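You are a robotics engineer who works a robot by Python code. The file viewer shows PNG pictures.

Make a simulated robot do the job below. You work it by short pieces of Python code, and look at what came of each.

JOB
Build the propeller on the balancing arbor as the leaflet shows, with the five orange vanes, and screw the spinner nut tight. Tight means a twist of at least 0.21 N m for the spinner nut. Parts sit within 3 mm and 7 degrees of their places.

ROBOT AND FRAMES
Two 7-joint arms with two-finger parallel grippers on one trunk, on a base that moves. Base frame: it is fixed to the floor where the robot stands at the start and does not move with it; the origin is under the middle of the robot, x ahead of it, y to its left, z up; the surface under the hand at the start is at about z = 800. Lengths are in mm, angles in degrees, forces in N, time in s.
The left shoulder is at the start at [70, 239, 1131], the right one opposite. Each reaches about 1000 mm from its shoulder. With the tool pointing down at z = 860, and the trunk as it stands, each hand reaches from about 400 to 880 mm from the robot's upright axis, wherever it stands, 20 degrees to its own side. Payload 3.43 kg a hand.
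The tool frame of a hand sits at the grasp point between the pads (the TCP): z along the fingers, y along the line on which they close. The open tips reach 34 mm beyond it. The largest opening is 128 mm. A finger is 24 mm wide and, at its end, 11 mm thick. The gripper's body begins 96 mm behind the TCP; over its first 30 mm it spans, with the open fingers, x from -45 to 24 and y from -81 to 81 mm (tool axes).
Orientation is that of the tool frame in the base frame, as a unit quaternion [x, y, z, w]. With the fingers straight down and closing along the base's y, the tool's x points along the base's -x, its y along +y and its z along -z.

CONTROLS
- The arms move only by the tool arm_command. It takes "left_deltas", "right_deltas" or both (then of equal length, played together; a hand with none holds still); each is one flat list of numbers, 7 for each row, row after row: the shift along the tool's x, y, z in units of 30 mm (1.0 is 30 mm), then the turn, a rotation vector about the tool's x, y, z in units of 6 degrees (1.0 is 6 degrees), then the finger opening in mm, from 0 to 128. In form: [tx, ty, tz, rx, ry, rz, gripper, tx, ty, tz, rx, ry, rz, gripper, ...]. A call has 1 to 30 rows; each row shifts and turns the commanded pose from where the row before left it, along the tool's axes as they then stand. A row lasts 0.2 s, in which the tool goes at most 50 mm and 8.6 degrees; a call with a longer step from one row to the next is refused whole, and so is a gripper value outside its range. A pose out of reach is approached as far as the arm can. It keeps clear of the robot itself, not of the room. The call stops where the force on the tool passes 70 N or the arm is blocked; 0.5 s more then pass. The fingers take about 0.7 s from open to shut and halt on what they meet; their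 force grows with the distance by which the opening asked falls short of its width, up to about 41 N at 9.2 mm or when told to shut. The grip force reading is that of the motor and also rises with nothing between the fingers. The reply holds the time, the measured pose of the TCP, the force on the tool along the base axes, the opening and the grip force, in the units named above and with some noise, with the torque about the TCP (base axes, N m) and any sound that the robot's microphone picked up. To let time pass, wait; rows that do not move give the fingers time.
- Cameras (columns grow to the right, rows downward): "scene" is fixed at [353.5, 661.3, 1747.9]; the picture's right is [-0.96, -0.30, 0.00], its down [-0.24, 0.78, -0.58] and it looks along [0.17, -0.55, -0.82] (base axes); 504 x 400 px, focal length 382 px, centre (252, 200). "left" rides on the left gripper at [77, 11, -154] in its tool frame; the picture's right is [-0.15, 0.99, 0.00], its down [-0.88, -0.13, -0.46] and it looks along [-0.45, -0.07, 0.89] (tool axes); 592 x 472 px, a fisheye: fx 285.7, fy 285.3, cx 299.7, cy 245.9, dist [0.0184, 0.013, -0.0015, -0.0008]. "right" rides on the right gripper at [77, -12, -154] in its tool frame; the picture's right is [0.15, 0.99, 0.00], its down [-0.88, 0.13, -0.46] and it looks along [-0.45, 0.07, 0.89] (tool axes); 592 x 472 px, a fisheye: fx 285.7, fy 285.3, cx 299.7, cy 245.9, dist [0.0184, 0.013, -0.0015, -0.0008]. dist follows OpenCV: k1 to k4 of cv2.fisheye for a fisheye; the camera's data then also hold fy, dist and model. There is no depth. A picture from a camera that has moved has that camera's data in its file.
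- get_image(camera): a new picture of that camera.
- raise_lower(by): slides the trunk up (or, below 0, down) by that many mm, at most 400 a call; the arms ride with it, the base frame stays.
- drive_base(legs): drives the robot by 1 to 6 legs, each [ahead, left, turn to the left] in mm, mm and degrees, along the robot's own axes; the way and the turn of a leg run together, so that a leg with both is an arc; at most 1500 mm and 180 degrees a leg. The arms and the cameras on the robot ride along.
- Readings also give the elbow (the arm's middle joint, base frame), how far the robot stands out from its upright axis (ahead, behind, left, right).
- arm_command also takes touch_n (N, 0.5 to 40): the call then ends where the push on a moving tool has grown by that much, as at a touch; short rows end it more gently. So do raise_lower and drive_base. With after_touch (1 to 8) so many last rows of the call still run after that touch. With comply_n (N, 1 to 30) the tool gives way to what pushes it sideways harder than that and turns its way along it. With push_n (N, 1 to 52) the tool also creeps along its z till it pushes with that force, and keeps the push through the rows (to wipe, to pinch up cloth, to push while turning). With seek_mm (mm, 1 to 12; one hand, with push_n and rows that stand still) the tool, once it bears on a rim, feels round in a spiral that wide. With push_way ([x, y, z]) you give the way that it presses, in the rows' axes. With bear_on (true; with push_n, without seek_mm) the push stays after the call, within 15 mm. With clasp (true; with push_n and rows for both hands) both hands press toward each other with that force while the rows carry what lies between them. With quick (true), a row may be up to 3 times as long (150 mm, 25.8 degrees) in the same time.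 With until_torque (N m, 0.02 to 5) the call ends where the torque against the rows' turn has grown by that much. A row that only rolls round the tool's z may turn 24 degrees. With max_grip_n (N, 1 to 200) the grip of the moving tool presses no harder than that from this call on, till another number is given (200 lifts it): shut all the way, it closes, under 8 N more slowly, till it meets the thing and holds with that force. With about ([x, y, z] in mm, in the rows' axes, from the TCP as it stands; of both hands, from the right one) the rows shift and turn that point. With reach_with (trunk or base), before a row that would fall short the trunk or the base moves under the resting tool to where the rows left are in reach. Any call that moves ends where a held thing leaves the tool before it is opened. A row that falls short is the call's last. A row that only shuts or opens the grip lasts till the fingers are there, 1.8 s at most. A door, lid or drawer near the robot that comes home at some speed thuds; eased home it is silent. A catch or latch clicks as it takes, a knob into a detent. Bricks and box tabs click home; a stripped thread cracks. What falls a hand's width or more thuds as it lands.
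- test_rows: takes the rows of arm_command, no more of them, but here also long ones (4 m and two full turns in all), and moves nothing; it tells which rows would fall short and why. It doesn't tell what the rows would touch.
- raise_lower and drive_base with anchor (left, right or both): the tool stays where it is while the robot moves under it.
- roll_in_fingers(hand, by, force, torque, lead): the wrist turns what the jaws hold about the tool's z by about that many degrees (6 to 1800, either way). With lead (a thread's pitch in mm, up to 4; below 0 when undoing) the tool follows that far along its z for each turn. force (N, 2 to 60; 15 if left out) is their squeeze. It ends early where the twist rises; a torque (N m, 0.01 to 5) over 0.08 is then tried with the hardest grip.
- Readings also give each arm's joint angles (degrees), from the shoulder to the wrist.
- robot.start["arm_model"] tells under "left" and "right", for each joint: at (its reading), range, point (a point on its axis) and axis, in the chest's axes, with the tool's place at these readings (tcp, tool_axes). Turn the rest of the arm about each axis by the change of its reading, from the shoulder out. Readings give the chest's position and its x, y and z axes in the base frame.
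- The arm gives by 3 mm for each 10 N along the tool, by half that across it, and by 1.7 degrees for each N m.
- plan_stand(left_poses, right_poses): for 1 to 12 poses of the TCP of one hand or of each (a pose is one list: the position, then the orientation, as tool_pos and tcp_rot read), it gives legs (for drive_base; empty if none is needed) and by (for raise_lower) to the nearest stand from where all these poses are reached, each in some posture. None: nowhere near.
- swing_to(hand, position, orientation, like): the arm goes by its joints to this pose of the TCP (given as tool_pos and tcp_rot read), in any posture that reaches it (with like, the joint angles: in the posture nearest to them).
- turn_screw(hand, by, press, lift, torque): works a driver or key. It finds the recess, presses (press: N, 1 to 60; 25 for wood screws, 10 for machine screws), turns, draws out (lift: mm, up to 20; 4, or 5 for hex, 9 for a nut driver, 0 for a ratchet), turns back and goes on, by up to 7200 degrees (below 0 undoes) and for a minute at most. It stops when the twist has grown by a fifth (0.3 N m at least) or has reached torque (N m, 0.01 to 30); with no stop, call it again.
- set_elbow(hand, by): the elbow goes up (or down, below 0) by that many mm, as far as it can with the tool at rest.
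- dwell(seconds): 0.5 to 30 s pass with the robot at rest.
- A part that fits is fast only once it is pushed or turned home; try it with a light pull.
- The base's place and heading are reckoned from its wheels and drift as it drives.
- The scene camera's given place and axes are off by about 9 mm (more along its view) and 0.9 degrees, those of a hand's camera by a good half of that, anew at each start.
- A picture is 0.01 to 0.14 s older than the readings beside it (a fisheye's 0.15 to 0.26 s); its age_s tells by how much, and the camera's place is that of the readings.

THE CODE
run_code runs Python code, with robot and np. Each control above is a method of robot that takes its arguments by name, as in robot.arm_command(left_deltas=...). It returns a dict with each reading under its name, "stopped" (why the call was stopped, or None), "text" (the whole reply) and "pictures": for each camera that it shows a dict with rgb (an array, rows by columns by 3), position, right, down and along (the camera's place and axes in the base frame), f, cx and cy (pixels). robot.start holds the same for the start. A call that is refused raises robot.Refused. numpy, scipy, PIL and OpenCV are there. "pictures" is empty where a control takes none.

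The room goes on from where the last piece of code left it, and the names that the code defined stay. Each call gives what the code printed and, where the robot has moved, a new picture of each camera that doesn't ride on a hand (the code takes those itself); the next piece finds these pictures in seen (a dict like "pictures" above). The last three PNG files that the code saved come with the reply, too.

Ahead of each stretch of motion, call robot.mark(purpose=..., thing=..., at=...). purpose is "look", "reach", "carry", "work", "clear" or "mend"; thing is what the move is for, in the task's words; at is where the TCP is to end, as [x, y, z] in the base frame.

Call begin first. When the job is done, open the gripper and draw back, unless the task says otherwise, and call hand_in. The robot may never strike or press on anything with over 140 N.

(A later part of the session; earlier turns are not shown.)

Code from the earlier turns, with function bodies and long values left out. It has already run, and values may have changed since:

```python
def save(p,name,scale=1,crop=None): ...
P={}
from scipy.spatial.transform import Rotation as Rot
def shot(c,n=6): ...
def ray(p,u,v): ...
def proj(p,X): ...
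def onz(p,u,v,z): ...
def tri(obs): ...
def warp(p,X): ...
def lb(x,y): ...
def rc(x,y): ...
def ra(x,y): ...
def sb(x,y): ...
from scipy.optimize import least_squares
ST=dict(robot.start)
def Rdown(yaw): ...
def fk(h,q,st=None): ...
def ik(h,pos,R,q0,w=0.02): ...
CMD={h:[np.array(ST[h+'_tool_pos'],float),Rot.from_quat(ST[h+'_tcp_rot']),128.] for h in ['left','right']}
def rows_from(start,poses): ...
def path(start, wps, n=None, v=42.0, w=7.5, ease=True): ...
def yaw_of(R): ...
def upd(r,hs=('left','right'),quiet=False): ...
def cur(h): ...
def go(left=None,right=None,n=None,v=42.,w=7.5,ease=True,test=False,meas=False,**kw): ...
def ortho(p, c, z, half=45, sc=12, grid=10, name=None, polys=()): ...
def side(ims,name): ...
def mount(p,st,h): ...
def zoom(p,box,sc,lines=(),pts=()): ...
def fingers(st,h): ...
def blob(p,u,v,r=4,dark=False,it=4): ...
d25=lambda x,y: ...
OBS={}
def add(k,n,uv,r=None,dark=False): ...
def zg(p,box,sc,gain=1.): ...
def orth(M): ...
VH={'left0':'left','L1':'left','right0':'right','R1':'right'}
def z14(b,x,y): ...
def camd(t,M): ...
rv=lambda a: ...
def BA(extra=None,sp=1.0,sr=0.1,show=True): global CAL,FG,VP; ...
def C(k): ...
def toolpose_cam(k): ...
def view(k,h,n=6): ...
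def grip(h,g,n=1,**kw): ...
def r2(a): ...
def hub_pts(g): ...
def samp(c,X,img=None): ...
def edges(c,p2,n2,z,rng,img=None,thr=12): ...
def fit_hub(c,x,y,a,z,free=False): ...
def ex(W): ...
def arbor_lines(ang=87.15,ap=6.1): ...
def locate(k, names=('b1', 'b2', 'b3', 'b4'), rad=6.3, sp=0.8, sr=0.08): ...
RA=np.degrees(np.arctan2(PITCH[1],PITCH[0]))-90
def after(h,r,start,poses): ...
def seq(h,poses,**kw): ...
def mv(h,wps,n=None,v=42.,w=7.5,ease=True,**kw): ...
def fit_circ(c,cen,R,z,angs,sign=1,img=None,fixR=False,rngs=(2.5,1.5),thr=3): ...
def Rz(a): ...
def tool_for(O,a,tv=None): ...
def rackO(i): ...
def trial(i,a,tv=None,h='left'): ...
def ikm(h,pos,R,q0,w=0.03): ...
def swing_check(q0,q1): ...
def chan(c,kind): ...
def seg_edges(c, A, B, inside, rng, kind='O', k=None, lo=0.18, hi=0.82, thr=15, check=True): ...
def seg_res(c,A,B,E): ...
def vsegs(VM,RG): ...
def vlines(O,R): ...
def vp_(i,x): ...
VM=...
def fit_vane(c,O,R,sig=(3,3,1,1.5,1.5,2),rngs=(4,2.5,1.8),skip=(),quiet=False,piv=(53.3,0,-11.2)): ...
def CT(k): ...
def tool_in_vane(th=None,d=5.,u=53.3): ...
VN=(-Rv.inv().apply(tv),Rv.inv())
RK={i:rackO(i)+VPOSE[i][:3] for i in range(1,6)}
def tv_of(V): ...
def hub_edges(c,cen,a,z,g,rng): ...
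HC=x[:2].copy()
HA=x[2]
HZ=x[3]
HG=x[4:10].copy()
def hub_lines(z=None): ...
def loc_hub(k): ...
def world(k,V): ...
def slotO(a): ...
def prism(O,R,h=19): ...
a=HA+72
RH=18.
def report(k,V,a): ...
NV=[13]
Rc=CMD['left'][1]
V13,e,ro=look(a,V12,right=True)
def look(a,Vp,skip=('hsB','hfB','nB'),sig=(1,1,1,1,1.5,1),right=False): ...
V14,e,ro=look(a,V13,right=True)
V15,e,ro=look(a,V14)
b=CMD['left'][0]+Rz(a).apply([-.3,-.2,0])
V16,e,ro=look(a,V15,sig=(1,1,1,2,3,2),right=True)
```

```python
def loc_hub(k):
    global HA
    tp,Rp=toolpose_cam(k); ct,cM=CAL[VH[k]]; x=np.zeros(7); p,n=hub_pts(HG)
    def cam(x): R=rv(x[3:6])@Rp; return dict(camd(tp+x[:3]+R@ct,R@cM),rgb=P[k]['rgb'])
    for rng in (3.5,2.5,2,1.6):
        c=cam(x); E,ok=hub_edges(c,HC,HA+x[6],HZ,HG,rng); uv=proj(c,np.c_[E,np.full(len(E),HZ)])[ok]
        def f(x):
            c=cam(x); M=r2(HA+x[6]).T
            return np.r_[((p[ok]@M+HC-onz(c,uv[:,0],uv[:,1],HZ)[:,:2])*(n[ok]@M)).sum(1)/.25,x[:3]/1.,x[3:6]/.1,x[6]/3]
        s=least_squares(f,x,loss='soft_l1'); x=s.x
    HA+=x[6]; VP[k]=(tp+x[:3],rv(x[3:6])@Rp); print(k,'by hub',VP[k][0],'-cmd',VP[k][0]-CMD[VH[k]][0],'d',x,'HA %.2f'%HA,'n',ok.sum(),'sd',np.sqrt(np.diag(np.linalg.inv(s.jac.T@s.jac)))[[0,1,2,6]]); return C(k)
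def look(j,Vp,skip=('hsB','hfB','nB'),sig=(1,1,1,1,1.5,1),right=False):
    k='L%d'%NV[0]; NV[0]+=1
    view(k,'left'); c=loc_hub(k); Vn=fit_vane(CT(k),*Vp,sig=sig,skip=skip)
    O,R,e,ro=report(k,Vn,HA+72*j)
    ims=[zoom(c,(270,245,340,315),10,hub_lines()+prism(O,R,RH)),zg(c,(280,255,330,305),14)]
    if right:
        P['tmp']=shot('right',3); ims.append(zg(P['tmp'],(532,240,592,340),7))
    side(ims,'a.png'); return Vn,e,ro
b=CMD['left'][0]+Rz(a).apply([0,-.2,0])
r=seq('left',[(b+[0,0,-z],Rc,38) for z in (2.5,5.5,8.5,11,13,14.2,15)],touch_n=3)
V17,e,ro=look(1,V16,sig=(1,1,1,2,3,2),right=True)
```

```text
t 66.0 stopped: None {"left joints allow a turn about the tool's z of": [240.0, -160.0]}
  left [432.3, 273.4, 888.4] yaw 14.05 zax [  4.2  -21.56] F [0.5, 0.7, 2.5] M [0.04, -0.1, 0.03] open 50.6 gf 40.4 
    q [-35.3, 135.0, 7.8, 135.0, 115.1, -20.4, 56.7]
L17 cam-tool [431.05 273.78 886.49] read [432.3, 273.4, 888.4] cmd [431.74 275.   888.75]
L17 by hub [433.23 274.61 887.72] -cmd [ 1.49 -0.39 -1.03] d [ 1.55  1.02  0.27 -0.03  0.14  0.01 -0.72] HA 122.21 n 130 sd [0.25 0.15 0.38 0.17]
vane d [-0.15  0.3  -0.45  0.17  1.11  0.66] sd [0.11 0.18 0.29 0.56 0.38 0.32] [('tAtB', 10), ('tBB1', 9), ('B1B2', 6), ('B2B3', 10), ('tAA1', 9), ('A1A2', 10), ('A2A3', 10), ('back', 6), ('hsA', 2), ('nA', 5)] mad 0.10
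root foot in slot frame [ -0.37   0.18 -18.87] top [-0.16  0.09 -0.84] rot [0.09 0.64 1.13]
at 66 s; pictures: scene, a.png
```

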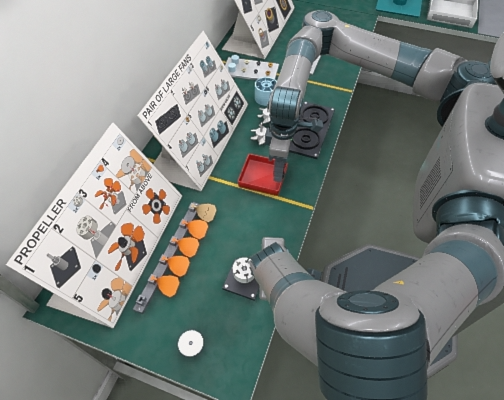

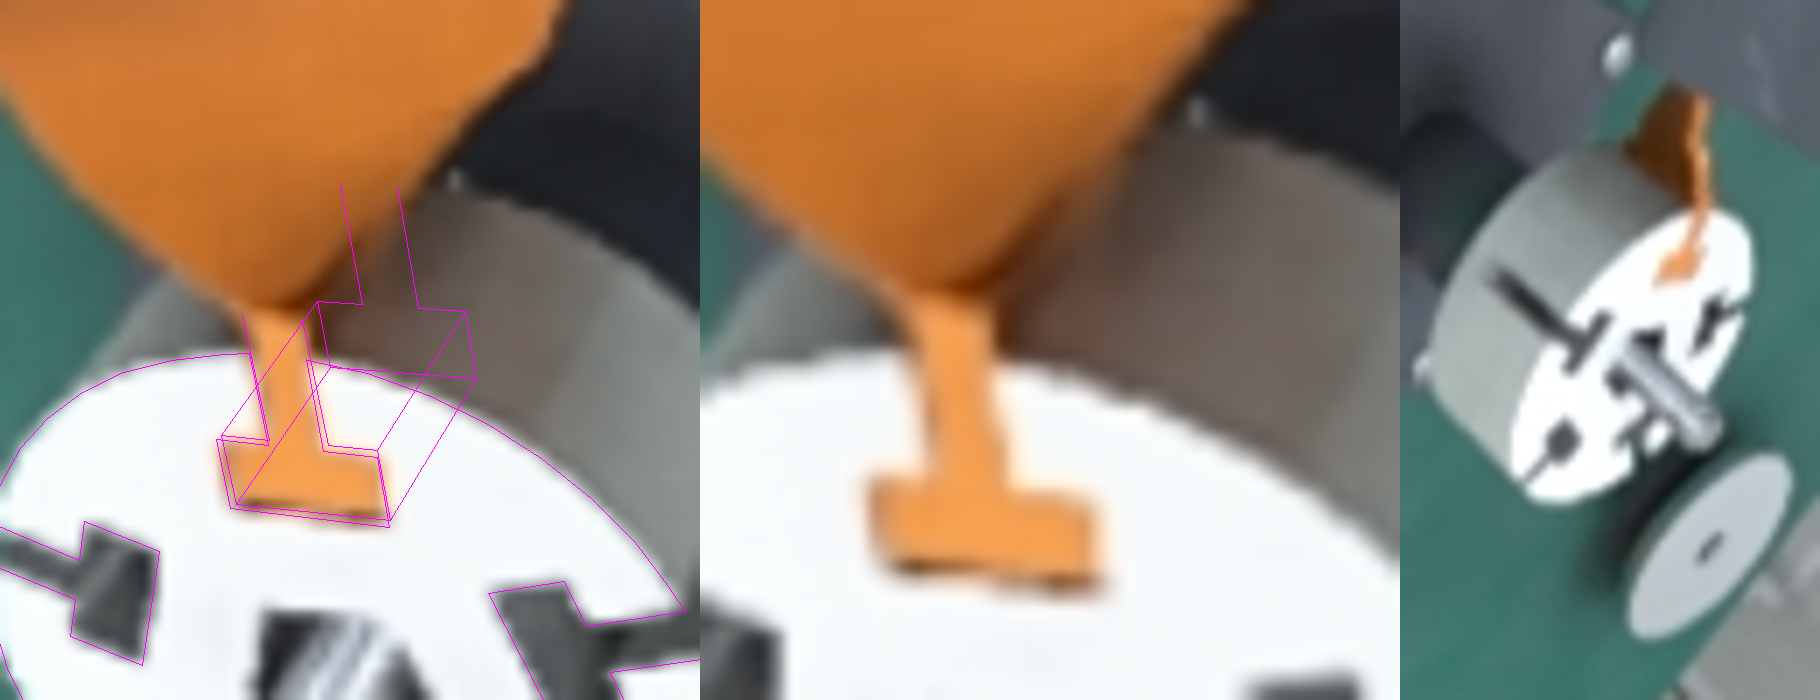

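```python
pg4,Rg=tool_for(RK[4],RA+180)
for st_ in ([445,320,990],[460,350,1020],[450,380,1000]):
    q,e_=ik('left',np.array(st_),Rc,ST['left_joint angles']); print(st_,q)
    for up in (60,90):
        for s_ in ([65,50,-50,75,90,-95,20],[80,53,-75,75,103,-85,15]):
            qb=ik('left',pg4-Rg.apply([0,0,1])*up,Rg,s_)[0]; d,sk,mid=swing_check(q,qb); print('  ',up,qb,'dev %.0f sink %.0f'%(d,sk),mid)
```

```text
[445, 320, 990] [-19.04 124.88  10.5  128.   130.14 -45.04  44.05]
   60 [  68.11   48.77  -50.53   72.06   91.51 -100.14   17.73] dev 177 sink 23 [518.3  530.75 940.09]
   60 [ 80.9   52.91 -75.42  72.06 104.66 -88.89  16.13] dev 170 sink 34 [511.55 519.08 922.3 ]
   90 [  70.81   49.04  -50.18   70.52   92.1  -102.91   17.19] dev 176 sink 31 [519.02 536.18 950.89]
   90 [ 83.32  53.14 -74.92  70.52 105.27 -91.92  15.5 ] dev 169 sink 43 [512.25 524.31 932.43]
[460, 350, 1020] [-15.74 122.69  10.91 122.01 133.66 -53.22  39.19]
   60 [  68.11   48.77  -50.53   72.06   91.51 -100.14   17.73] dev 174 sink 19 [515.87 538.62 945.89]
   60 [ 80.9   52.91 -75.42  72.06 104.66 -88.89  16.13] dev 166 sink 30 [511.37 526.24 929.56]
   90 [  70.81   49.04  -50.18   70.52   92.1  -102.91   17.19] dev 174 sink 28 [516.18 543.77 956.82]
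   90 [ 83.32  53.14 -74.92  70.52 105.27 -91.92  15.5 ] dev 166 sink 38 [511.65 531.22 939.91]
[450, 380, 1000] [-12.34 119.91   4.41 121.66 131.84 -53.63  35.47]
   60 [  68.11   48.77  -50.53   72.06   91.51 -100.14   17.73] dev 152 sink 24 [515.39 532.42 926.31]
   60 [ 80.9   52.91 -75.42  72.06 104.66 -88.89  16.13] dev 146 sink 35 [510.16 519.58 910.28]
   90 [  70.81   49.04  -50.18   70.52   92.1  -102.91   17.19] dev 153 sink 32 [516.16 537.68 937.21]
   90 [ 83.32  53.14 -74.92  70.52 105.27 -91.92  15.5 ] dev 146 sink 43 [510.87 524.69 920.6 ]
at 66 s; pictures: none, as the robot has not moved
```

```python
robot.mark(purpose='clear',thing='orange vane',at=[455,345,1015])
b=CMD['left'][0]; zt=Rc.apply([0,0,1])
r=seq('left',[(b,Rc,64)]+path([b,Rc,64],[(b-zt*45,Rc,64),([455,345,1015],Rc,64)]))
view('Lh1','left'); zg(P['Lh1'],(200,120,400,300),5).save('a.png')
pp4=pg4-Rg.apply([0,0,1])*90
qb=ik('left',pp4,Rg,[72,50,-55,72,95,-98,17])[0]; print(qb,swing_check(np.array(ST['left_joint angles']),qb))
d,sk,_=swing_check(np.array(ST['left_joint angles']),qb)
if d<195 and sk<47 and not r['stopped']:
    robot.mark(purpose='reach',thing='orange vane',at=[float(x) for x in pg4])
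    try:
        r=robot.swing_to(hand='left',position=[float(a) for a in pp4],orientation=[float(a) for a in Rg.as_quat()],like=[float(a) for a in qb]); upd(r)
        CMD['left']=[pp4,Rg,64]
        if r['stopped']: CMD['left']=cur('left')
        print(r['trunk travel left (down, up)'],np.degrees((Rot.from_quat(r['left_tcp_rot'])*Rg.inv()).as_rotvec()))
    except robot.Refused as e: print('refused',e)
```

```text
t 68.1 stopped: None {"left joints allow a turn about the tool's z of": [230.0, -160.0]}
  left [452.6, 345.8, 1016.2] yaw 14.21 zax [  4.12 -21.69] F [0.1, 0.9, 0.6] M [0.01, 0.01, -0.03] open 63.7 gf 0.1 
    q [-14.7, 122.0, 10.8, 124.1, 132.3, -52.7, 41.2]
Lh1 cam-tool [ 453.71  344.88 1014.16] read [452.6, 345.8, 1016.2] cmd [ 455.  345. 1015.]
[  73.29   50.2   -55.44   70.47   95.04 -100.41   17.04] (np.float64(166.883294152738), np.float64(27.8823475381746), array([516.58, 534.77, 954.77]))
t 73.7 stopped: None {}
  left [677.4, 408.3, 930.6] yaw -2.68 zax [ -1.09 -22.55] F [-0.1, -0.4, -0.5] M [0.0, 0.02, 0.03] open 63.7 gf 0.0 
    q [72.0, 50.2, -52.7, 71.7, 94.0, -101.6, 18.0]
  right [496.6, -35.5, 905.3] yaw 4.70 zax [0. 0.] F [-0.4, -0.4, -0.3] M [-0.02, 0.04, -0.02] open 30.7 gf 41.7 
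    q [89.7, 22.7, -87.6, 116.0, -89.6, 92.0, -91.5]
[-612.0, 328.0] [-0.2   0.04  0.08]
at 74 s; pictures: scene, a.png
```

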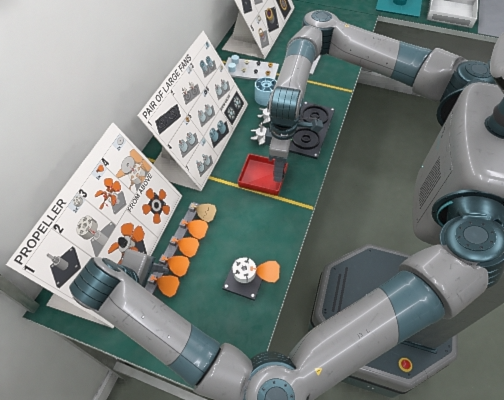

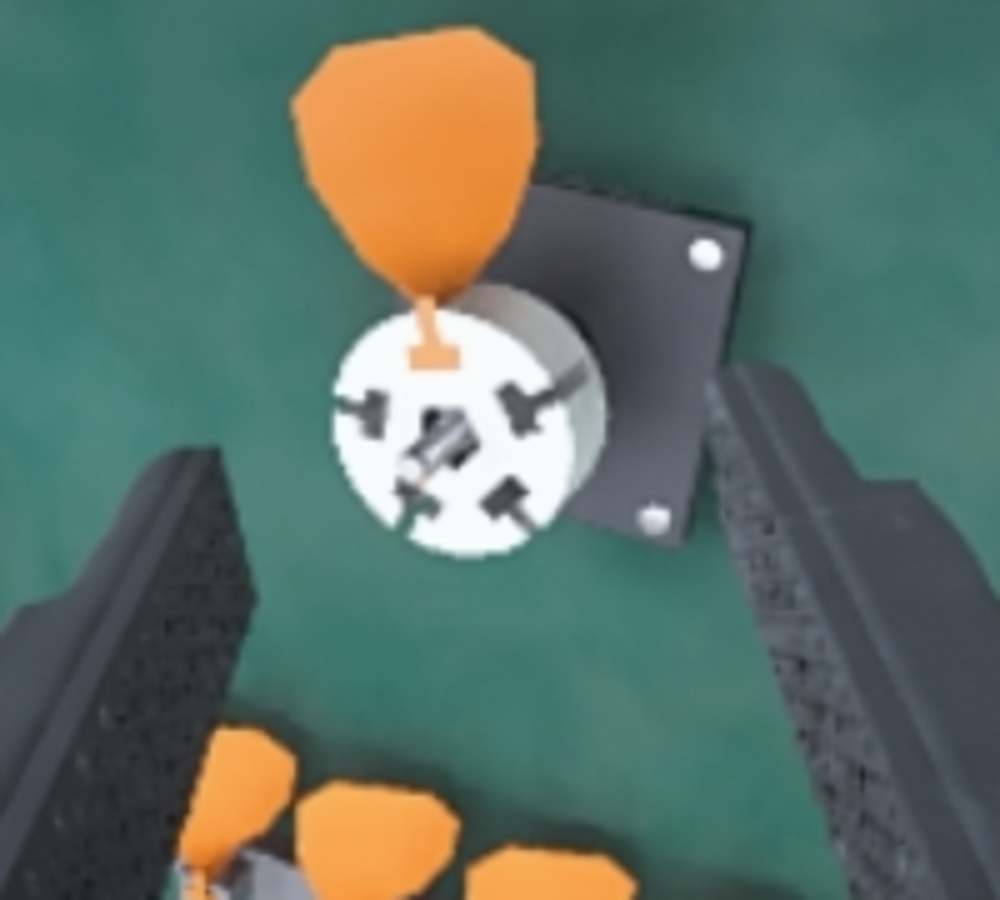

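```python
for i,a_ in [(4,123),(3,51),(2,-21),(1,267),(1,-93),(4,267)]: print(i,a_,trial(i,a_))
def see_vane(i,up):
    k='L%d'%NV[0]; NV[0]+=1; view(k,'left'); t,R=toolpose_cam(k); R=Rot.from_matrix(R)
    c=CT(k); V=fit_vane(c,R.inv().apply(RK[i]-t),R.inv()*Rz(RA+180),sig=(1.5,1.5,1.2,.3,.3,.6),rngs=(5,3,1.8))
    piv=np.array([53.3,0,-11.2]); d=V[0]+V[1].apply(piv)-(VN[0]+VN[1].apply(piv)); print('to go (tool)',d,'rot',np.degrees((V[1]*VN[1].inv()).as_rotvec()))
    zoom(c,(220,140,380,320),5,vlines(*V)).save('a.png'); return V,d
V,d=see_vane(4,90)
```

```text
4 123 every row is in reach
3 51 every row is in reach
2 -21 every row is in reach
1 267 every row is in reach
1 -93 every row is in reach
4 267 every row is in reach
L18 cam-tool [677.49 409.08 931.18] read [677.4, 408.3, 930.6] cmd [677.21 408.09 931.47]
vane d [-0.54 -0.45  0.26 -0.03  0.04 -0.26] sd [0.14 0.22 0.45 0.29 0.28 0.24] [('tAtB', 10), ('tBB1', 6), ('B1B2', 7), ('B2B3', 8), ('tAA1', 5), ('A2A3', 7), ('back', 4), ('hsA', 2), ('nA', 4), ('hsB', 2), ('nB', 3)] mad 0.06
to go (tool) [-0.39 -0.09 89.29] rot [-0.21  0.04  0.41]
at 74 s; pictures: scene, a.png
```

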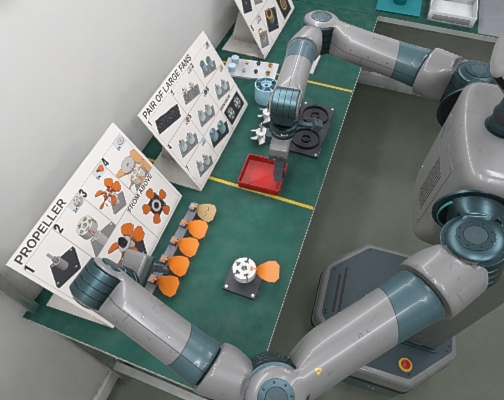

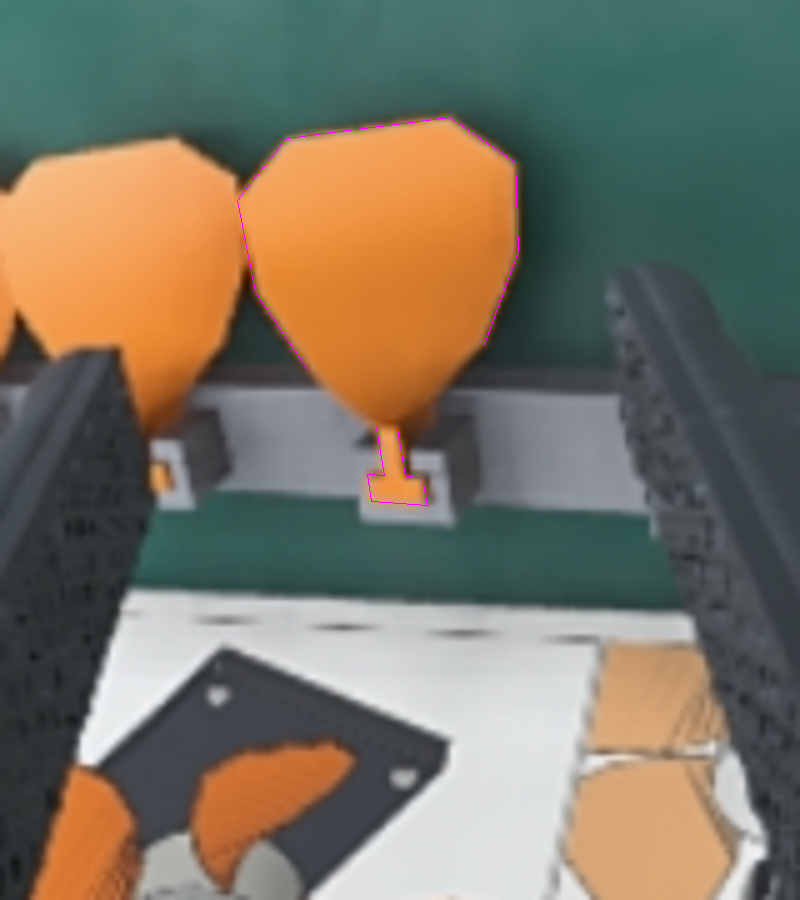

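```python
def go_in(d):
    b,R_,_=CMD['left']; D=R_.apply(d+[0,0,.6]); L=np.linalg.norm(D)
    rem=[x for x in (78,52,27,11,3) if x<L-8]+[0]
    return seq('left',[(b+D*(1-x/L),R_,59.5) for x in rem])
r=go_in(d); V,d=see_vane(4,0)
```

```text
t 75.2 stopped: None {"left joints allow a turn about the tool's z of": [190.0, -150.0]}
  left [676.5, 374.0, 848.3] yaw -2.54 zax [ -1.18 -22.65] F [-0.3, -0.5, 0.1] M [0.01, 0.0, 0.01] open 59.5 gf 0.1 
    q [64.1, 48.5, -53.2, 74.8, 91.2, -93.9, 19.1]
L19 cam-tool [675.82 373.25 847.56] read [676.5, 374.0, 848.3] cmd [675.89 372.91 848.76]
vane d [-0.75 -0.72 -1.38  0.08 -0.05 -0.23] sd [0.11 0.13 0.25 0.27 0.23 0.18] [('tAtB', 10), ('tBB1', 9), ('B1B2', 10), ('B2B3', 10), ('tAA1', 7), ('A2A3', 10), ('back', 6), ('hsA', 2), ('nA', 4), ('hsB', 2), ('hfB', 2), ('nB', 4)] mad 0.10
to go (tool) [-0.19  0.44  0.61] rot [-0.19  0.01  0.41]
at 75 s; pictures: scene, a.png
```

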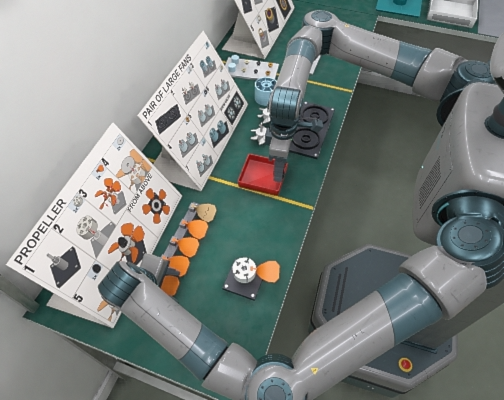

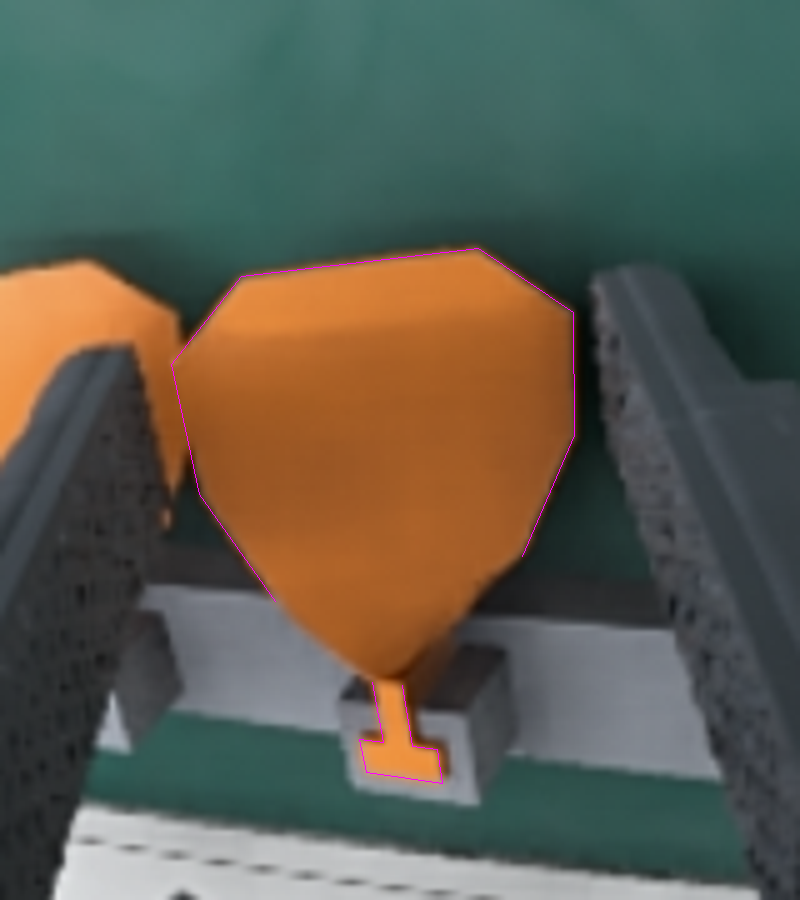

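```python
def close_on(V,d):
    b,R_,g=CMD['left']; dd=np.array([0,d[1]*.7,np.clip(d[2]+.5,0,2.5)])
    if np.linalg.norm(dd)<.6: dd*=0; ps=[]
    else: ps=[(b+R_.apply(dd),R_,g)]*2
    tg=b+R_.apply(dd); r=seq('left',ps+[(tg,R_,38),(tg,R_,38)])
    k='L%d'%NV[0]; NV[0]+=1; view(k,'left'); Vn=fit_vane(CT(k),V[0]-dd,V[1],sig=(2,2,1,1,1.5,2))
    print({n:Vn[0]+Vn[1].apply(VM[n]) for n in ['A1','A2','B1','B2']})
    return Vn,(49<r['left_opening']<52.5 and max((Vn[0]+Vn[1].apply(VM[n]))[2] for n in ['A1','B1'])<31.6)
def carry_path(i,a,V,mids=None,w=7.8,v=38):
    tvv=tv_of(V); b,R_,_=CMD['left']; A0=RA+180
    ps=[(b+[0,0,z],R_,38) for z in (2,6,13,23)]
    S=slotO(a); mids=mids or [(RK[i]*.88+S*.12,80,.1),(RK[i]*.2+S*.8,112,.82)]
    W_=[(*tool_for([m[0],m[1],RK[i][2]+z],A0+(a-A0)*u,tvv),38) for m,z,u in mids]+[(*tool_for(S+[0,0,55],a,tvv),38)]
    pm=path(ps[-1],W_,v=v,w=w,ease=False); e_=pm[-1]
    return ps+pm+[(e_[0]+[0,0,z],e_[1],38) for z in (-17,-27,-31.5)]
def tseq(h,ps):
    t=robot.test_rows(**{h+'_deltas':rows_from(CMD[h],ps)})['text']; print(len(ps),t); return 'short' not in t
V,ok=close_on(V,d)
a=HA; ps=carry_path(4,a,V)
if ok and tseq('left',ps):
    robot.mark(purpose='carry',thing='orange vane',at=[float(x) for x in tool_for(slotO(a),a,tv_of(V))[0]])
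    r=seq('left',ps)
    V,e,ro=look(0,V,right=True)
```

```text
t 76.4 stopped: None {'left_mean force': [-0.28, 0.39, 0.41], 'right_mean force': [-0.19, 0.33, -0.06], "left joints allow a turn about the tool's z of": [190.0, -150.0]}
  left [676.2, 373.3, 849.0] yaw -2.69 zax [ -1.09 -22.65] F [0.9, -0.9, -0.1] M [-0.02, -0.05, -0.01] open 50.6 gf 41.4 
    q [64.0, 48.5, -53.2, 74.9, 91.2, -93.8, 19.1]
L20 cam-tool [676.48 372.85 847.7 ] read [676.2, 373.3, 849.0] cmd [675.88 372.75 847.62]
vane d [ 0.23  0.75 -0.24  0.71  0.11  0.99] sd [0.12 0.17 0.28 0.49 0.33 0.28] [('tAtB', 10), ('tBB1', 9), ('B1B2', 7), ('B2B3', 10), ('tAA1', 6), ('A1A2', 10), ('A2A3', 10), ('back', 6), ('hsA', 2), ('nA', 4), ('hsB', 2), ('hfB', 2), ('nB', 5)] mad 0.09
{'A1': array([  8.77, -26.56,  29.8 ]), 'A2': array([ -8.85, -25.77,  26.14]), 'B1': array([ 8.84, 26.05, 29.35]), 'B2': array([-8.99, 24.74, 30.74])}
16 every row is in reach
t 80.1 stopped: None {"left joints allow a turn about the tool's z of": [160.0, -180.0]}
  left [474.2, 345.1, 913.3] yaw -58.43 zax [-18.7  -11.31] F [0.5, 0.2, -0.5] M [0.0, -0.01, 0.02] open 50.6 gf 40.7 
    q [75.8, 62.5, -70.6, 109.6, 108.2, -102.7, -8.6]
L21 cam-tool [474.67 343.93 910.68] read [474.2, 345.1, 913.3] cmd [474.55 344.85 911.81]
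L21 by hub [474.6  344.27 912.58] -cmd [ 0.05 -0.58  0.77] d [ 0.16 -0.24  0.59 -0.01 -0.03  0.   -0.02] HA 122.20 n 121 sd [0.14 0.26 0.35 0.16]
vane d [ 0.13 -0.07  0.06 -0.5  -0.17 -0.45] sd [0.13 0.17 0.35 0.52 0.36 0.31] [('tAtB', 10), ('tBB1', 9), ('B1B2', 10), ('B2B3', 10), ('tAA1', 9), ('A1A2', 4), ('back', 6), ('hsA', 2)] mad 0.09
root foot in slot frame [-0.42  0.53  6.27] top [-0.43  0.75 24.27] rot [-0.61 -0.03 -0.51]
at 80 s; pictures: scene, a.png
```

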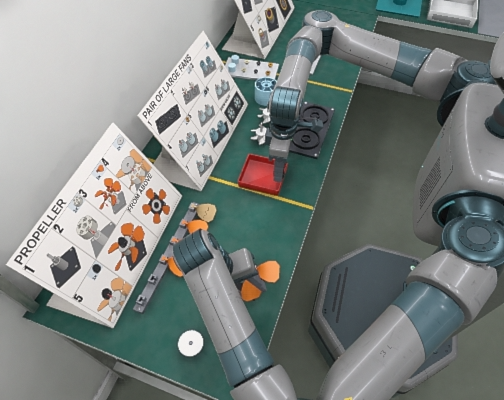

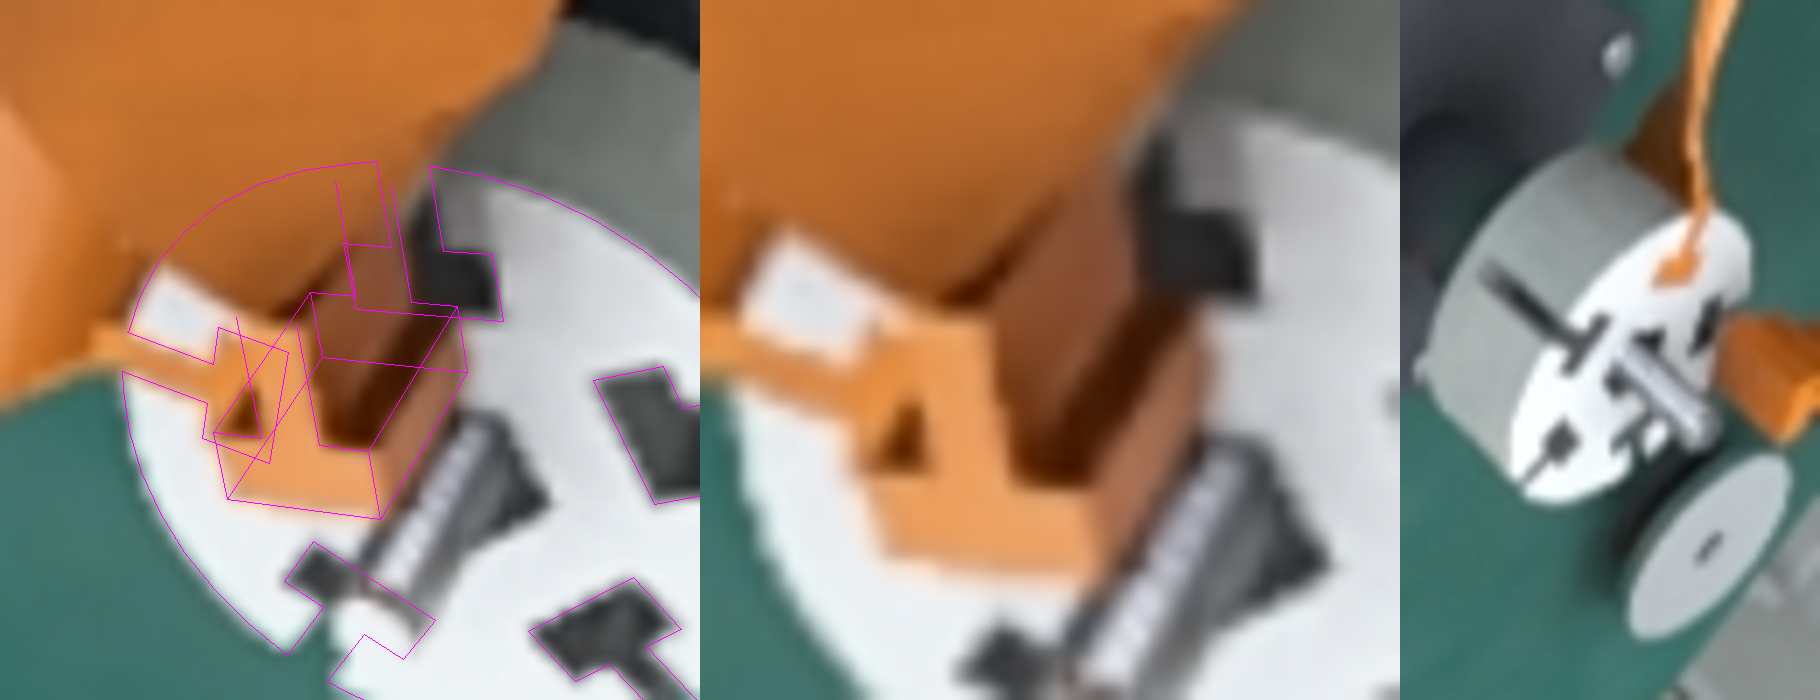

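```python
AIM=np.array([.15,.15])
def down(j,e,zs,gain=1.,**kw):
    b,R_,g=CMD['left']; b=b+Rz(HA+72*j).apply([*(gain*(AIM-e[:2])),0]); return seq('left',[(b+[0,0,-z],R_,g) for z in zs],**kw)
def to_mouth(j,V,e):
    h=e[2]-1.2; down(j,e,(h*.55,h*.9,h)); return look(j,V,sig=(.5,.5,.5,.5,.7,.5))
def enter(j,V,e):
    h=e[2]+3.5; r=down(j,e,np.array([.22,.45,.72,1])*h,gain=.8,touch_n=3); return look(j,V,sig=(.7,.7,1,1,3,1),right=True)
V,e,ro=to_mouth(0,V,e)
if np.abs(e[:2]-AIM).max()<.8: V,e,ro=enter(0,V,e)
```

```text
t 81.2 stopped: None {"left joints allow a turn about the tool's z of": [160.0, -180.0]}
  left [474.5, 344.2, 907.5] yaw -58.45 zax [-18.6  -11.37] F [-0.9, 0.0, -0.6] M [0.03, 0.02, 0.01] open 50.6 gf 41.1 
    q [75.2, 62.6, -70.7, 109.5, 107.7, -102.3, -9.1]
L22 cam-tool [474.14 346.37 906.67] read [474.5, 344.2, 907.5] cmd [474.57 345.53 906.74]
L22 by hub [474.92 344.76 906.27] -cmd [ 0.34 -0.77 -0.47] d [ 0.6  -0.52 -0.82  0.   -0.03  0.    0.2 ] HA 122.39 n 119 sd [0.14 0.27 0.35 0.18]
vane d [-0.02 -0.01  0.1   0.04 -0.16  0.46] sd [0.11 0.14 0.28 0.38 0.31 0.3 ] [('tAtB', 10), ('tBB1', 9), ('B1B2', 10), ('B2B3', 10), ('tAA1', 9), ('A1A2', 4), ('back', 6), ('nA', 3)] mad 0.10
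root foot in slot frame [-0.23 -0.46  0.01] top [-0.26 -0.26 18.  ] rot [-0.58 -0.1  -0.26]
t 82.5 stopped: None {"left joints allow a turn about the tool's z of": [160.0, -180.0]}
  left [474.9, 345.5, 904.6] yaw -58.45 zax [-18.6  -11.37] F [0.6, -0.5, 0.0] M [-0.06, -0.01, -0.01] open 50.6 gf 40.9 
    q [74.9, 62.8, -70.8, 109.5, 107.4, -102.0, -9.3]
L23 cam-tool [473.07 347.31 902.91] read [474.9, 345.5, 904.6] cmd [474.   345.53 903.23]
L23 by hub [474.55 345.18 903.76] -cmd [ 0.55 -0.35  0.53] d [ 0.57 -1.23  0.    0.04 -0.06  0.   -0.4 ] HA 121.99 n 122 sd [0.14 0.28 0.37 0.18]
vane d [ 0.04 -0.05  0.03  0.26  0.12 -0.07] sd [0.12 0.17 0.33 0.5  0.36 0.3 ] [('tAtB', 10), ('tBB1', 9), ('B1B2', 10), ('B2B3', 10), ('tAA1', 9), ('A1A2', 5), ('back', 6), ('nA', 4)] mad 0.09
root foot in slot frame [ 0.34 -0.27 -2.4 ] top [ 0.34 -0.15 15.6 ] rot [-0.38  0.    0.11]
at 83 s; pictures: scene, a.png
```

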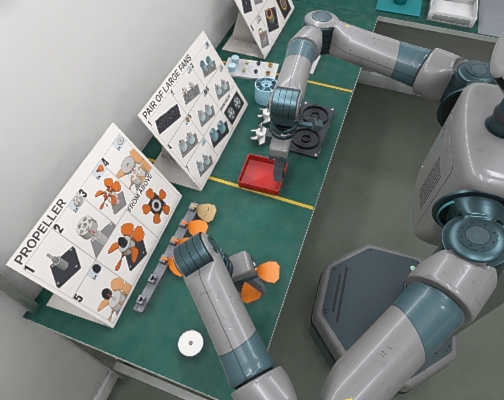

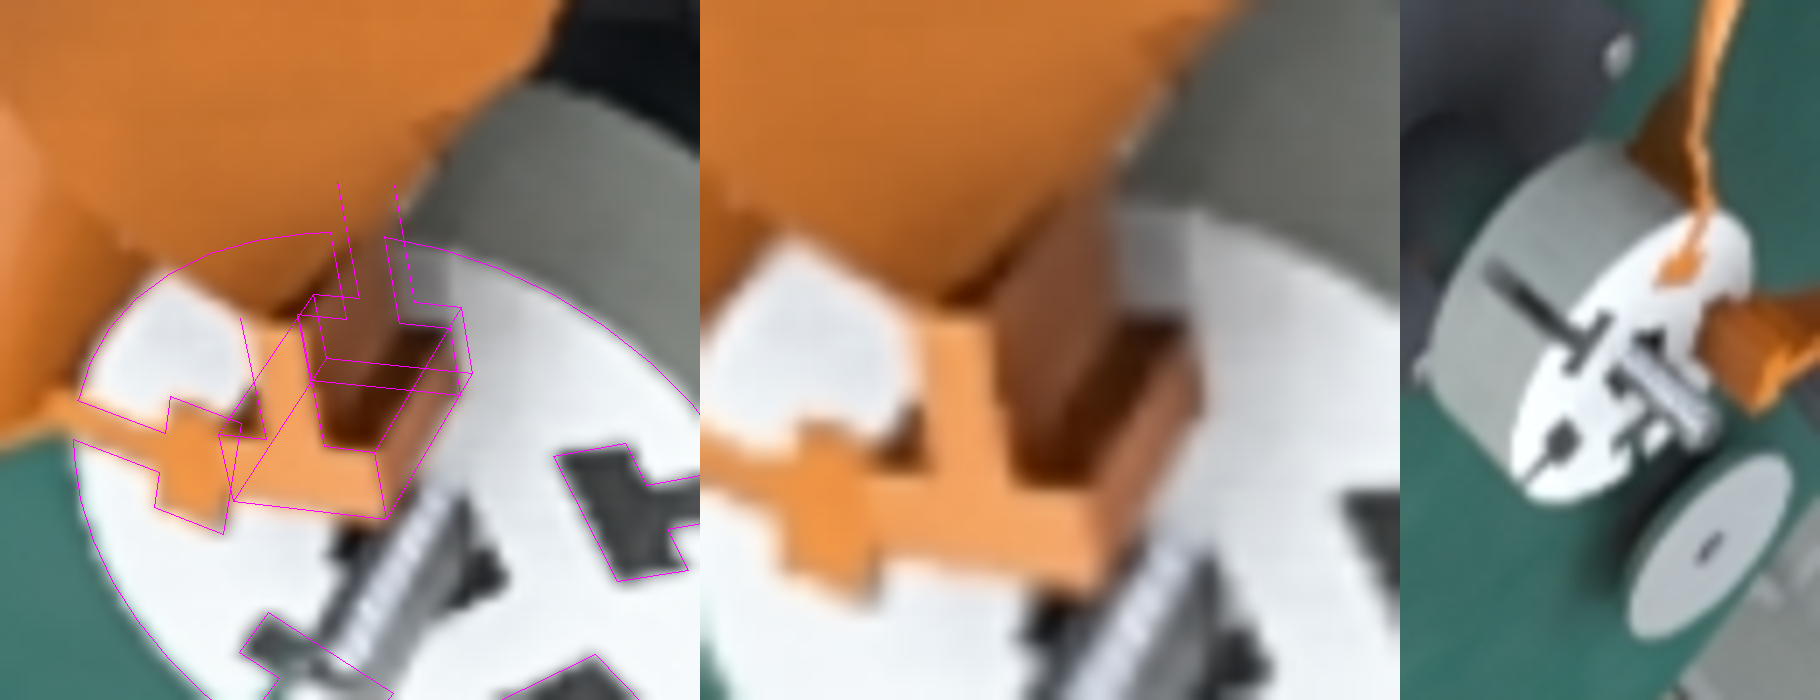

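```python
def home(j,V,e):
    h=e[2]+RH+.7; r=down(j,e,np.array([.2,.45,.68,.85,.95,1])*h,gain=.5,touch_n=3.5); return look(j,V,sig=(1,1,1,2,3,2),right=True)
V,e,ro=home(0,V,e)
```

```text
t 84.0 stopped: None {"left joints allow a turn about the tool's z of": [160.0, -180.0]}
  left [474.1, 346.4, 887.6] yaw -58.48 zax [-18.55 -11.52] F [2.5, -2.3, 2.2] M [-0.09, -0.07, 0.07] open 50.6 gf 41.1 
    q [73.2, 62.8, -71.2, 109.5, 106.0, -100.4, -10.1]
L24 cam-tool [474.41 346.43 885.89] read [474.1, 346.4, 887.6] cmd [473.87 345.34 886.93]
L24 by hub [474.46 344.45 886.8 ] -cmd [ 0.58 -0.89 -0.14] d [ 0.2  -1.97  0.05  0.1   0.02 -0.   -0.15] HA 121.84 n 104 sd [0.12 0.31 0.41 0.19]
vane d [-0.01 -0.04  0.07  0.5   0.57 -0.11] sd [0.12 0.16 0.29 0.52 0.35 0.28] [('tAtB', 10), ('tBB1', 9), ('B1B2', 10), ('B2B3', 10), ('tAA1', 9), ('A1A2', 4), ('A2A3', 10), ('back', 6), ('hsA', 2), ('nA', 5)] mad 0.11
root foot in slot frame [ -0.33   0.36 -18.75] top [-0.14  0.29 -0.72] rot [0.2  0.6  0.21]
at 84 s; pictures: scene, a.png
```

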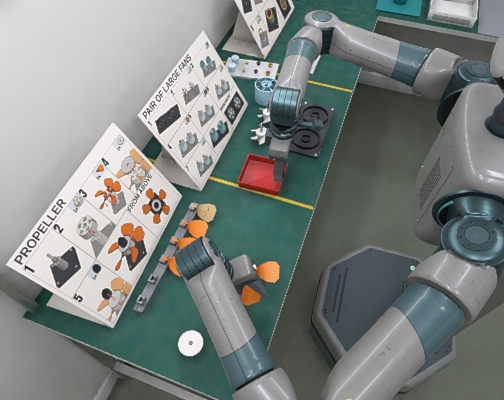

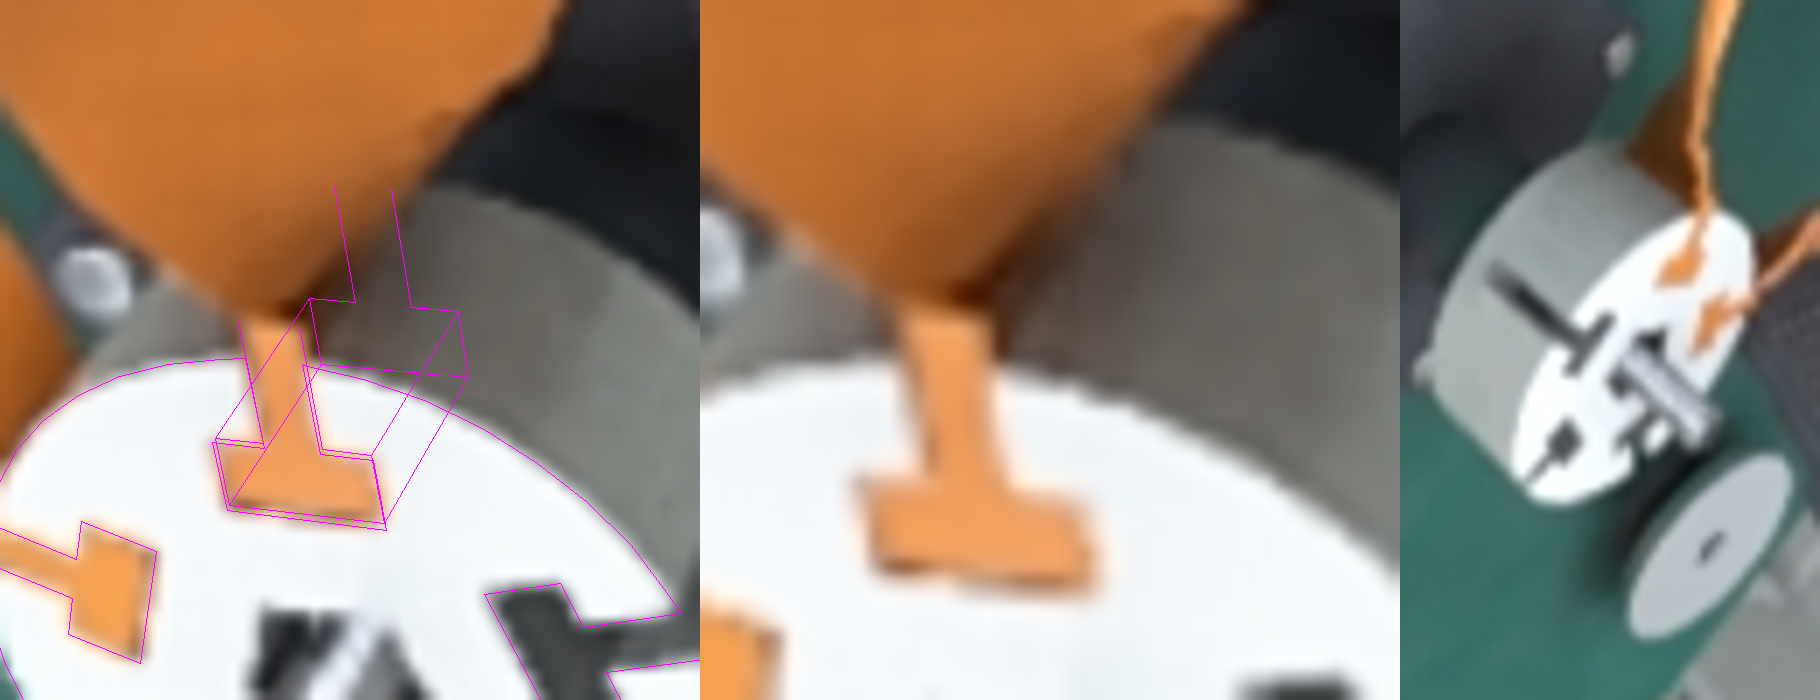

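```python
def release():
    b,R_,_=CMD['left']; zt=R_.apply([0,0,1]); robot.mark(purpose='clear',thing='orange vane',at=[float(x) for x in b-zt*35])
    return seq('left',[(b,R_,64),(b-zt*10,R_,64),(b-zt*35,R_,64)])
def return_path(i,a,up=32):
    b,R_,_=CMD['left']; pg_,Rg_=tool_for(RK[i],RA+180); zt=Rg_.apply([0,0,1]); A0=RA+180; e=pg_-zt*85
    W_=[]
    for u,z in ((.2,962),(.5,975),(.8,962)):
        m=b*(1-u)+e*u; uu=u if abs(a-A0)>100 else u
        W_.append(([m[0],m[1],z],tool_for([0,0,0],a+(A0-a)*uu)[1],64))
    return path(CMD['left'],W_+[(e,Rg_,64),(pg_-zt*up,Rg_,64)],v=42,w=8.2)
r=release(); ps=return_path(3,HA)
if not r['stopped'] and tseq('left',ps):
    robot.mark(purpose='reach',thing='orange vane',at=[float(x) for x in tool_for(RK[3],RA+180)[0]])
    r=seq('left',ps); V,d=see_vane(3,32)
    if not r['stopped'] and np.abs(d-[0,0,32]).max()<3.5:
        r=go_in(d); V,d=see_vane(3,0)
```

```text
t 85.5 stopped: None {"left joints allow a turn about the tool's z of": [160.0, -180.0]}
  left [485.4, 353.2, 919.5] yaw -58.15 zax [-18.62 -11.26] F [-0.1, -0.6, 0.7] M [0.0, 0.0, 0.0] open 63.9 gf 0.1 
    q [76.2, 61.8, -69.8, 107.0, 108.0, -104.5, -10.0]
11 every row is in reach
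t 88.2 stopped: None {"left joints allow a turn about the tool's z of": [190.0, -150.0]}
  left [671.8, 325.1, 877.1] yaw -2.95 zax [ -1.02 -22.45] F [0.3, 0.1, -0.1] M [-0.03, 0.01, 0.0] open 63.9 gf 0.0 
    q [75.9, 50.1, -71.5, 80.6, 100.4, -85.6, 25.9]
L25 cam-tool [671.97 325.52 875.36] read [671.8, 325.1, 877.1] cmd [673.11 325.63 878.02]
vane d [ 0.66 -0.8  -1.49 -0.   -0.04 -0.3 ] sd [0.13 0.16 0.32 0.27 0.26 0.21] [('tAtB', 10), ('tBB1', 8), ('B1B2', 9), ('B2B3', 10), ('tAA1', 6), ('A2A3', 9), ('back', 5), ('hsA', 2), ('nA', 4), ('hsB', 2), ('hfB', 2), ('nB', 3)] mad 0.11
to go (tool) [-0.53  1.05 31.26] rot [-0.08  0.17  0.13]
t 89.2 stopped: None {"left joints allow a turn about the tool's z of": [190.0, -150.0]}
  left [672.3, 315.4, 847.5] yaw -2.93 zax [ -1.14 -22.55] F [0.3, 0.1, 0.6] M [0.05, -0.01, 0.01] open 59.5 gf 0.1 
    q [73.3, 49.1, -71.8, 80.6, 99.0, -83.0, 25.8]
L26 cam-tool [670.65 315.71 845.2 ] read [672.3, 315.4, 847.5] cmd [673.08 314.13 848.28]
vane d [ 0.84 -0.63 -1.48 -0.05 -0.04  0.05] sd [0.11 0.13 0.26 0.26 0.23 0.18] [('tAtB', 10), ('tBB1', 9), ('B1B2', 10), ('B2B3', 10), ('tAA1', 6), ('A1A2', 9), ('A2A3', 10), ('back', 6), ('hsA', 2), ('nA', 4), ('hsB', 2), ('hfB', 2), ('nB', 4)] mad 0.10
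to go (tool) [-0.34 -1.79  0.01] rot [-0.23 -0.06 -0.14]
at 89 s; pictures: scene, a.png
```

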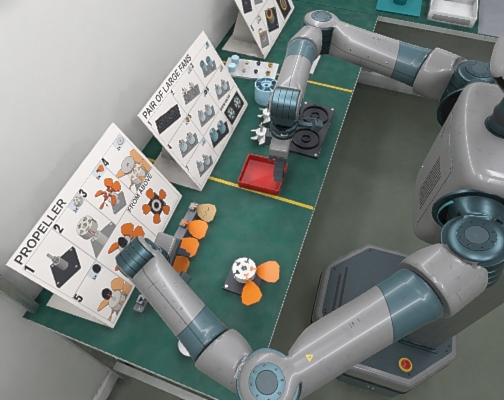

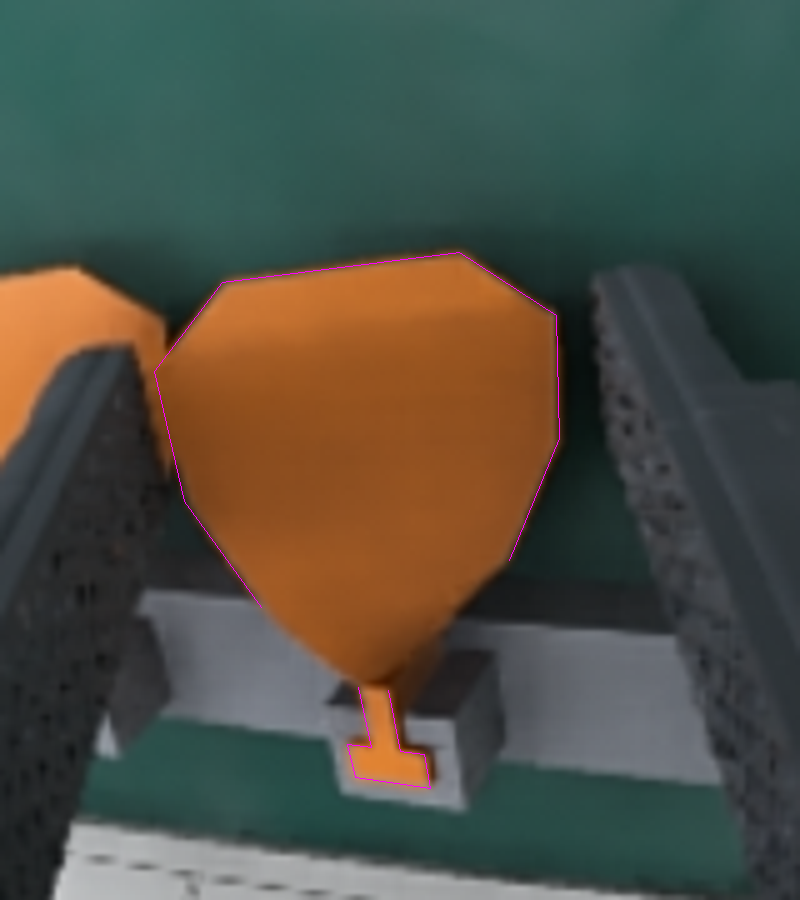

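```python
FILLED={0,1}
def hub_edges(c,cen,a,z,g,rng):
    p,n=hub_pts(g); p2=p@r2(a).T+cen; n2=n@r2(a).T; idx=np.arange(len(p)); slot=idx//40; isl=(idx%40>=5)&(idx%40<30)
    rgb=np.asarray(c['rgb'],np.float32); B=np.ascontiguousarray(rgb.mean(2)); E,ok=edges(c,p2,n2,z,rng,B,thr=20)
    X=lambda q:np.c_[q,np.full(len(q),z)][None]; O_=chan(c,'O')
    vi=samp(c,X(E-1.6*n2),B)[0]; vo=samp(c,X(E+1.6*n2),B)[0]
    ok&=(vi>160)&(vi-vo>45)&(samp(c,X(E-1.6*n2),O_)[0]<25)&(samp(c,X(E+1.6*n2),O_)[0]<25)
    f=isl&np.isin(slot,list(FILLED)); Y=chan(c,'Y'); E2,ok2=edges(c,p2,n2,z,rng,Y,thr=15)
    ok2&=(samp(c,X(E2-1.6*n2),B)[0]>175)&(samp(c,X(E2-1.8*n2),O_)[0]<35)&(samp(c,X(E2+1.8*n2),O_)[0]>60)
    E[f]=E2[f]; ok[f]=ok2[f]; return E,ok
V,ok=close_on(V,d)
a=HA-72; ps=carry_path(3,a,V,mids=[(RK[3]*.88+slotO(a)*.12,80,.1),(RK[3]*.12+slotO(a)*.88,112,.85)])
if ok and tseq('left',ps):
    robot.mark(purpose='carry',thing='orange vane',at=[float(x) for x in tool_for(slotO(a),a,tv_of(V))[0]])
    r=seq('left',ps)
    V,e,ro=look(-1,V,right=True)
```

```text
t 90.3 stopped: None {'left_mean force': [-0.14, -0.16, 0.57], 'right_mean force': [-0.09, -0.25, -0.49], "left joints allow a turn about the tool's z of": [190.0, -150.0]}
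  left [672.2, 312.6, 848.1] yaw -2.93 zax [ -1.14 -22.55] F [-0.2, 0.2, 1.1] M [-0.02, -0.05, -0.02] open 50.5 gf 41.0 
    q [73.3, 49.0, -71.7, 80.5, 99.0, -83.0, 25.8]
L27 cam-tool [673.07 313.65 846.41] read [672.2, 312.6, 848.1] cmd [673.01 312.78 848.31]
vane d [ 0.2   0.11 -0.45  0.31  0.52  0.72] sd [0.13 0.17 0.3  0.47 0.35 0.27] [('tAtB', 10), ('tBB1', 9), ('B1B2', 7), ('B2B3', 10), ('tAA1', 6), ('A1A2', 6), ('A2A3', 10), ('back', 6), ('hsA', 2), ('nA', 4), ('hsB', 2), ('hfB', 2), ('nB', 5)] mad 0.10
{'A1': array([  8.51, -26.57,  30.  ]), 'A2': array([ -9.08, -25.77,  26.23]), 'B1': array([ 8.71, 26.03, 29.16]), 'B2': array([-9.13, 24.77, 30.44])}
24 every row is in reach
t 95.7 stopped: None {"left joints allow a turn about the tool's z of": [90.0, -260.0]}
  left [553.8, 326.8, 912.2] yaw -131.10 zax [-16.82  15.05] F [-0.2, -0.1, 0.4] M [0.0, -0.03, -0.03] open 50.5 gf 41.6 
    q [104.3, 43.0, -111.4, 99.6, 103.0, -99.6, -77.5]
L28 cam-tool [553.76 328.14 909.84] read [553.8, 326.8, 912.2] cmd [554.44 325.56 911.68]
L28 by hub [553.75 325.68 911.64] -cmd [-0.69  0.12 -0.04] d [-0.04 -1.78  0.62 -0.15  0.09  0.01  0.35] HA 122.19 n 120 sd [0.28 0.19 0.43 0.17]
vane d [ 0.19 -0.19  0.27 -0.08 -0.28 -0.37] sd [0.12 0.16 0.32 0.5  0.35 0.27] [('tAtB', 10), ('tBB1', 9), ('B1B2', 10), ('B2B3', 10), ('tAA1', 9), ('A1A2', 4), ('back', 6), ('hsA', 2)] mad 0.09
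root foot in slot frame [-0.31  0.82  5.84] top [-0.28  0.83 23.85] rot [ 0.11  0.08 -0.83]
at 96 s; pictures: scene, a.png
```

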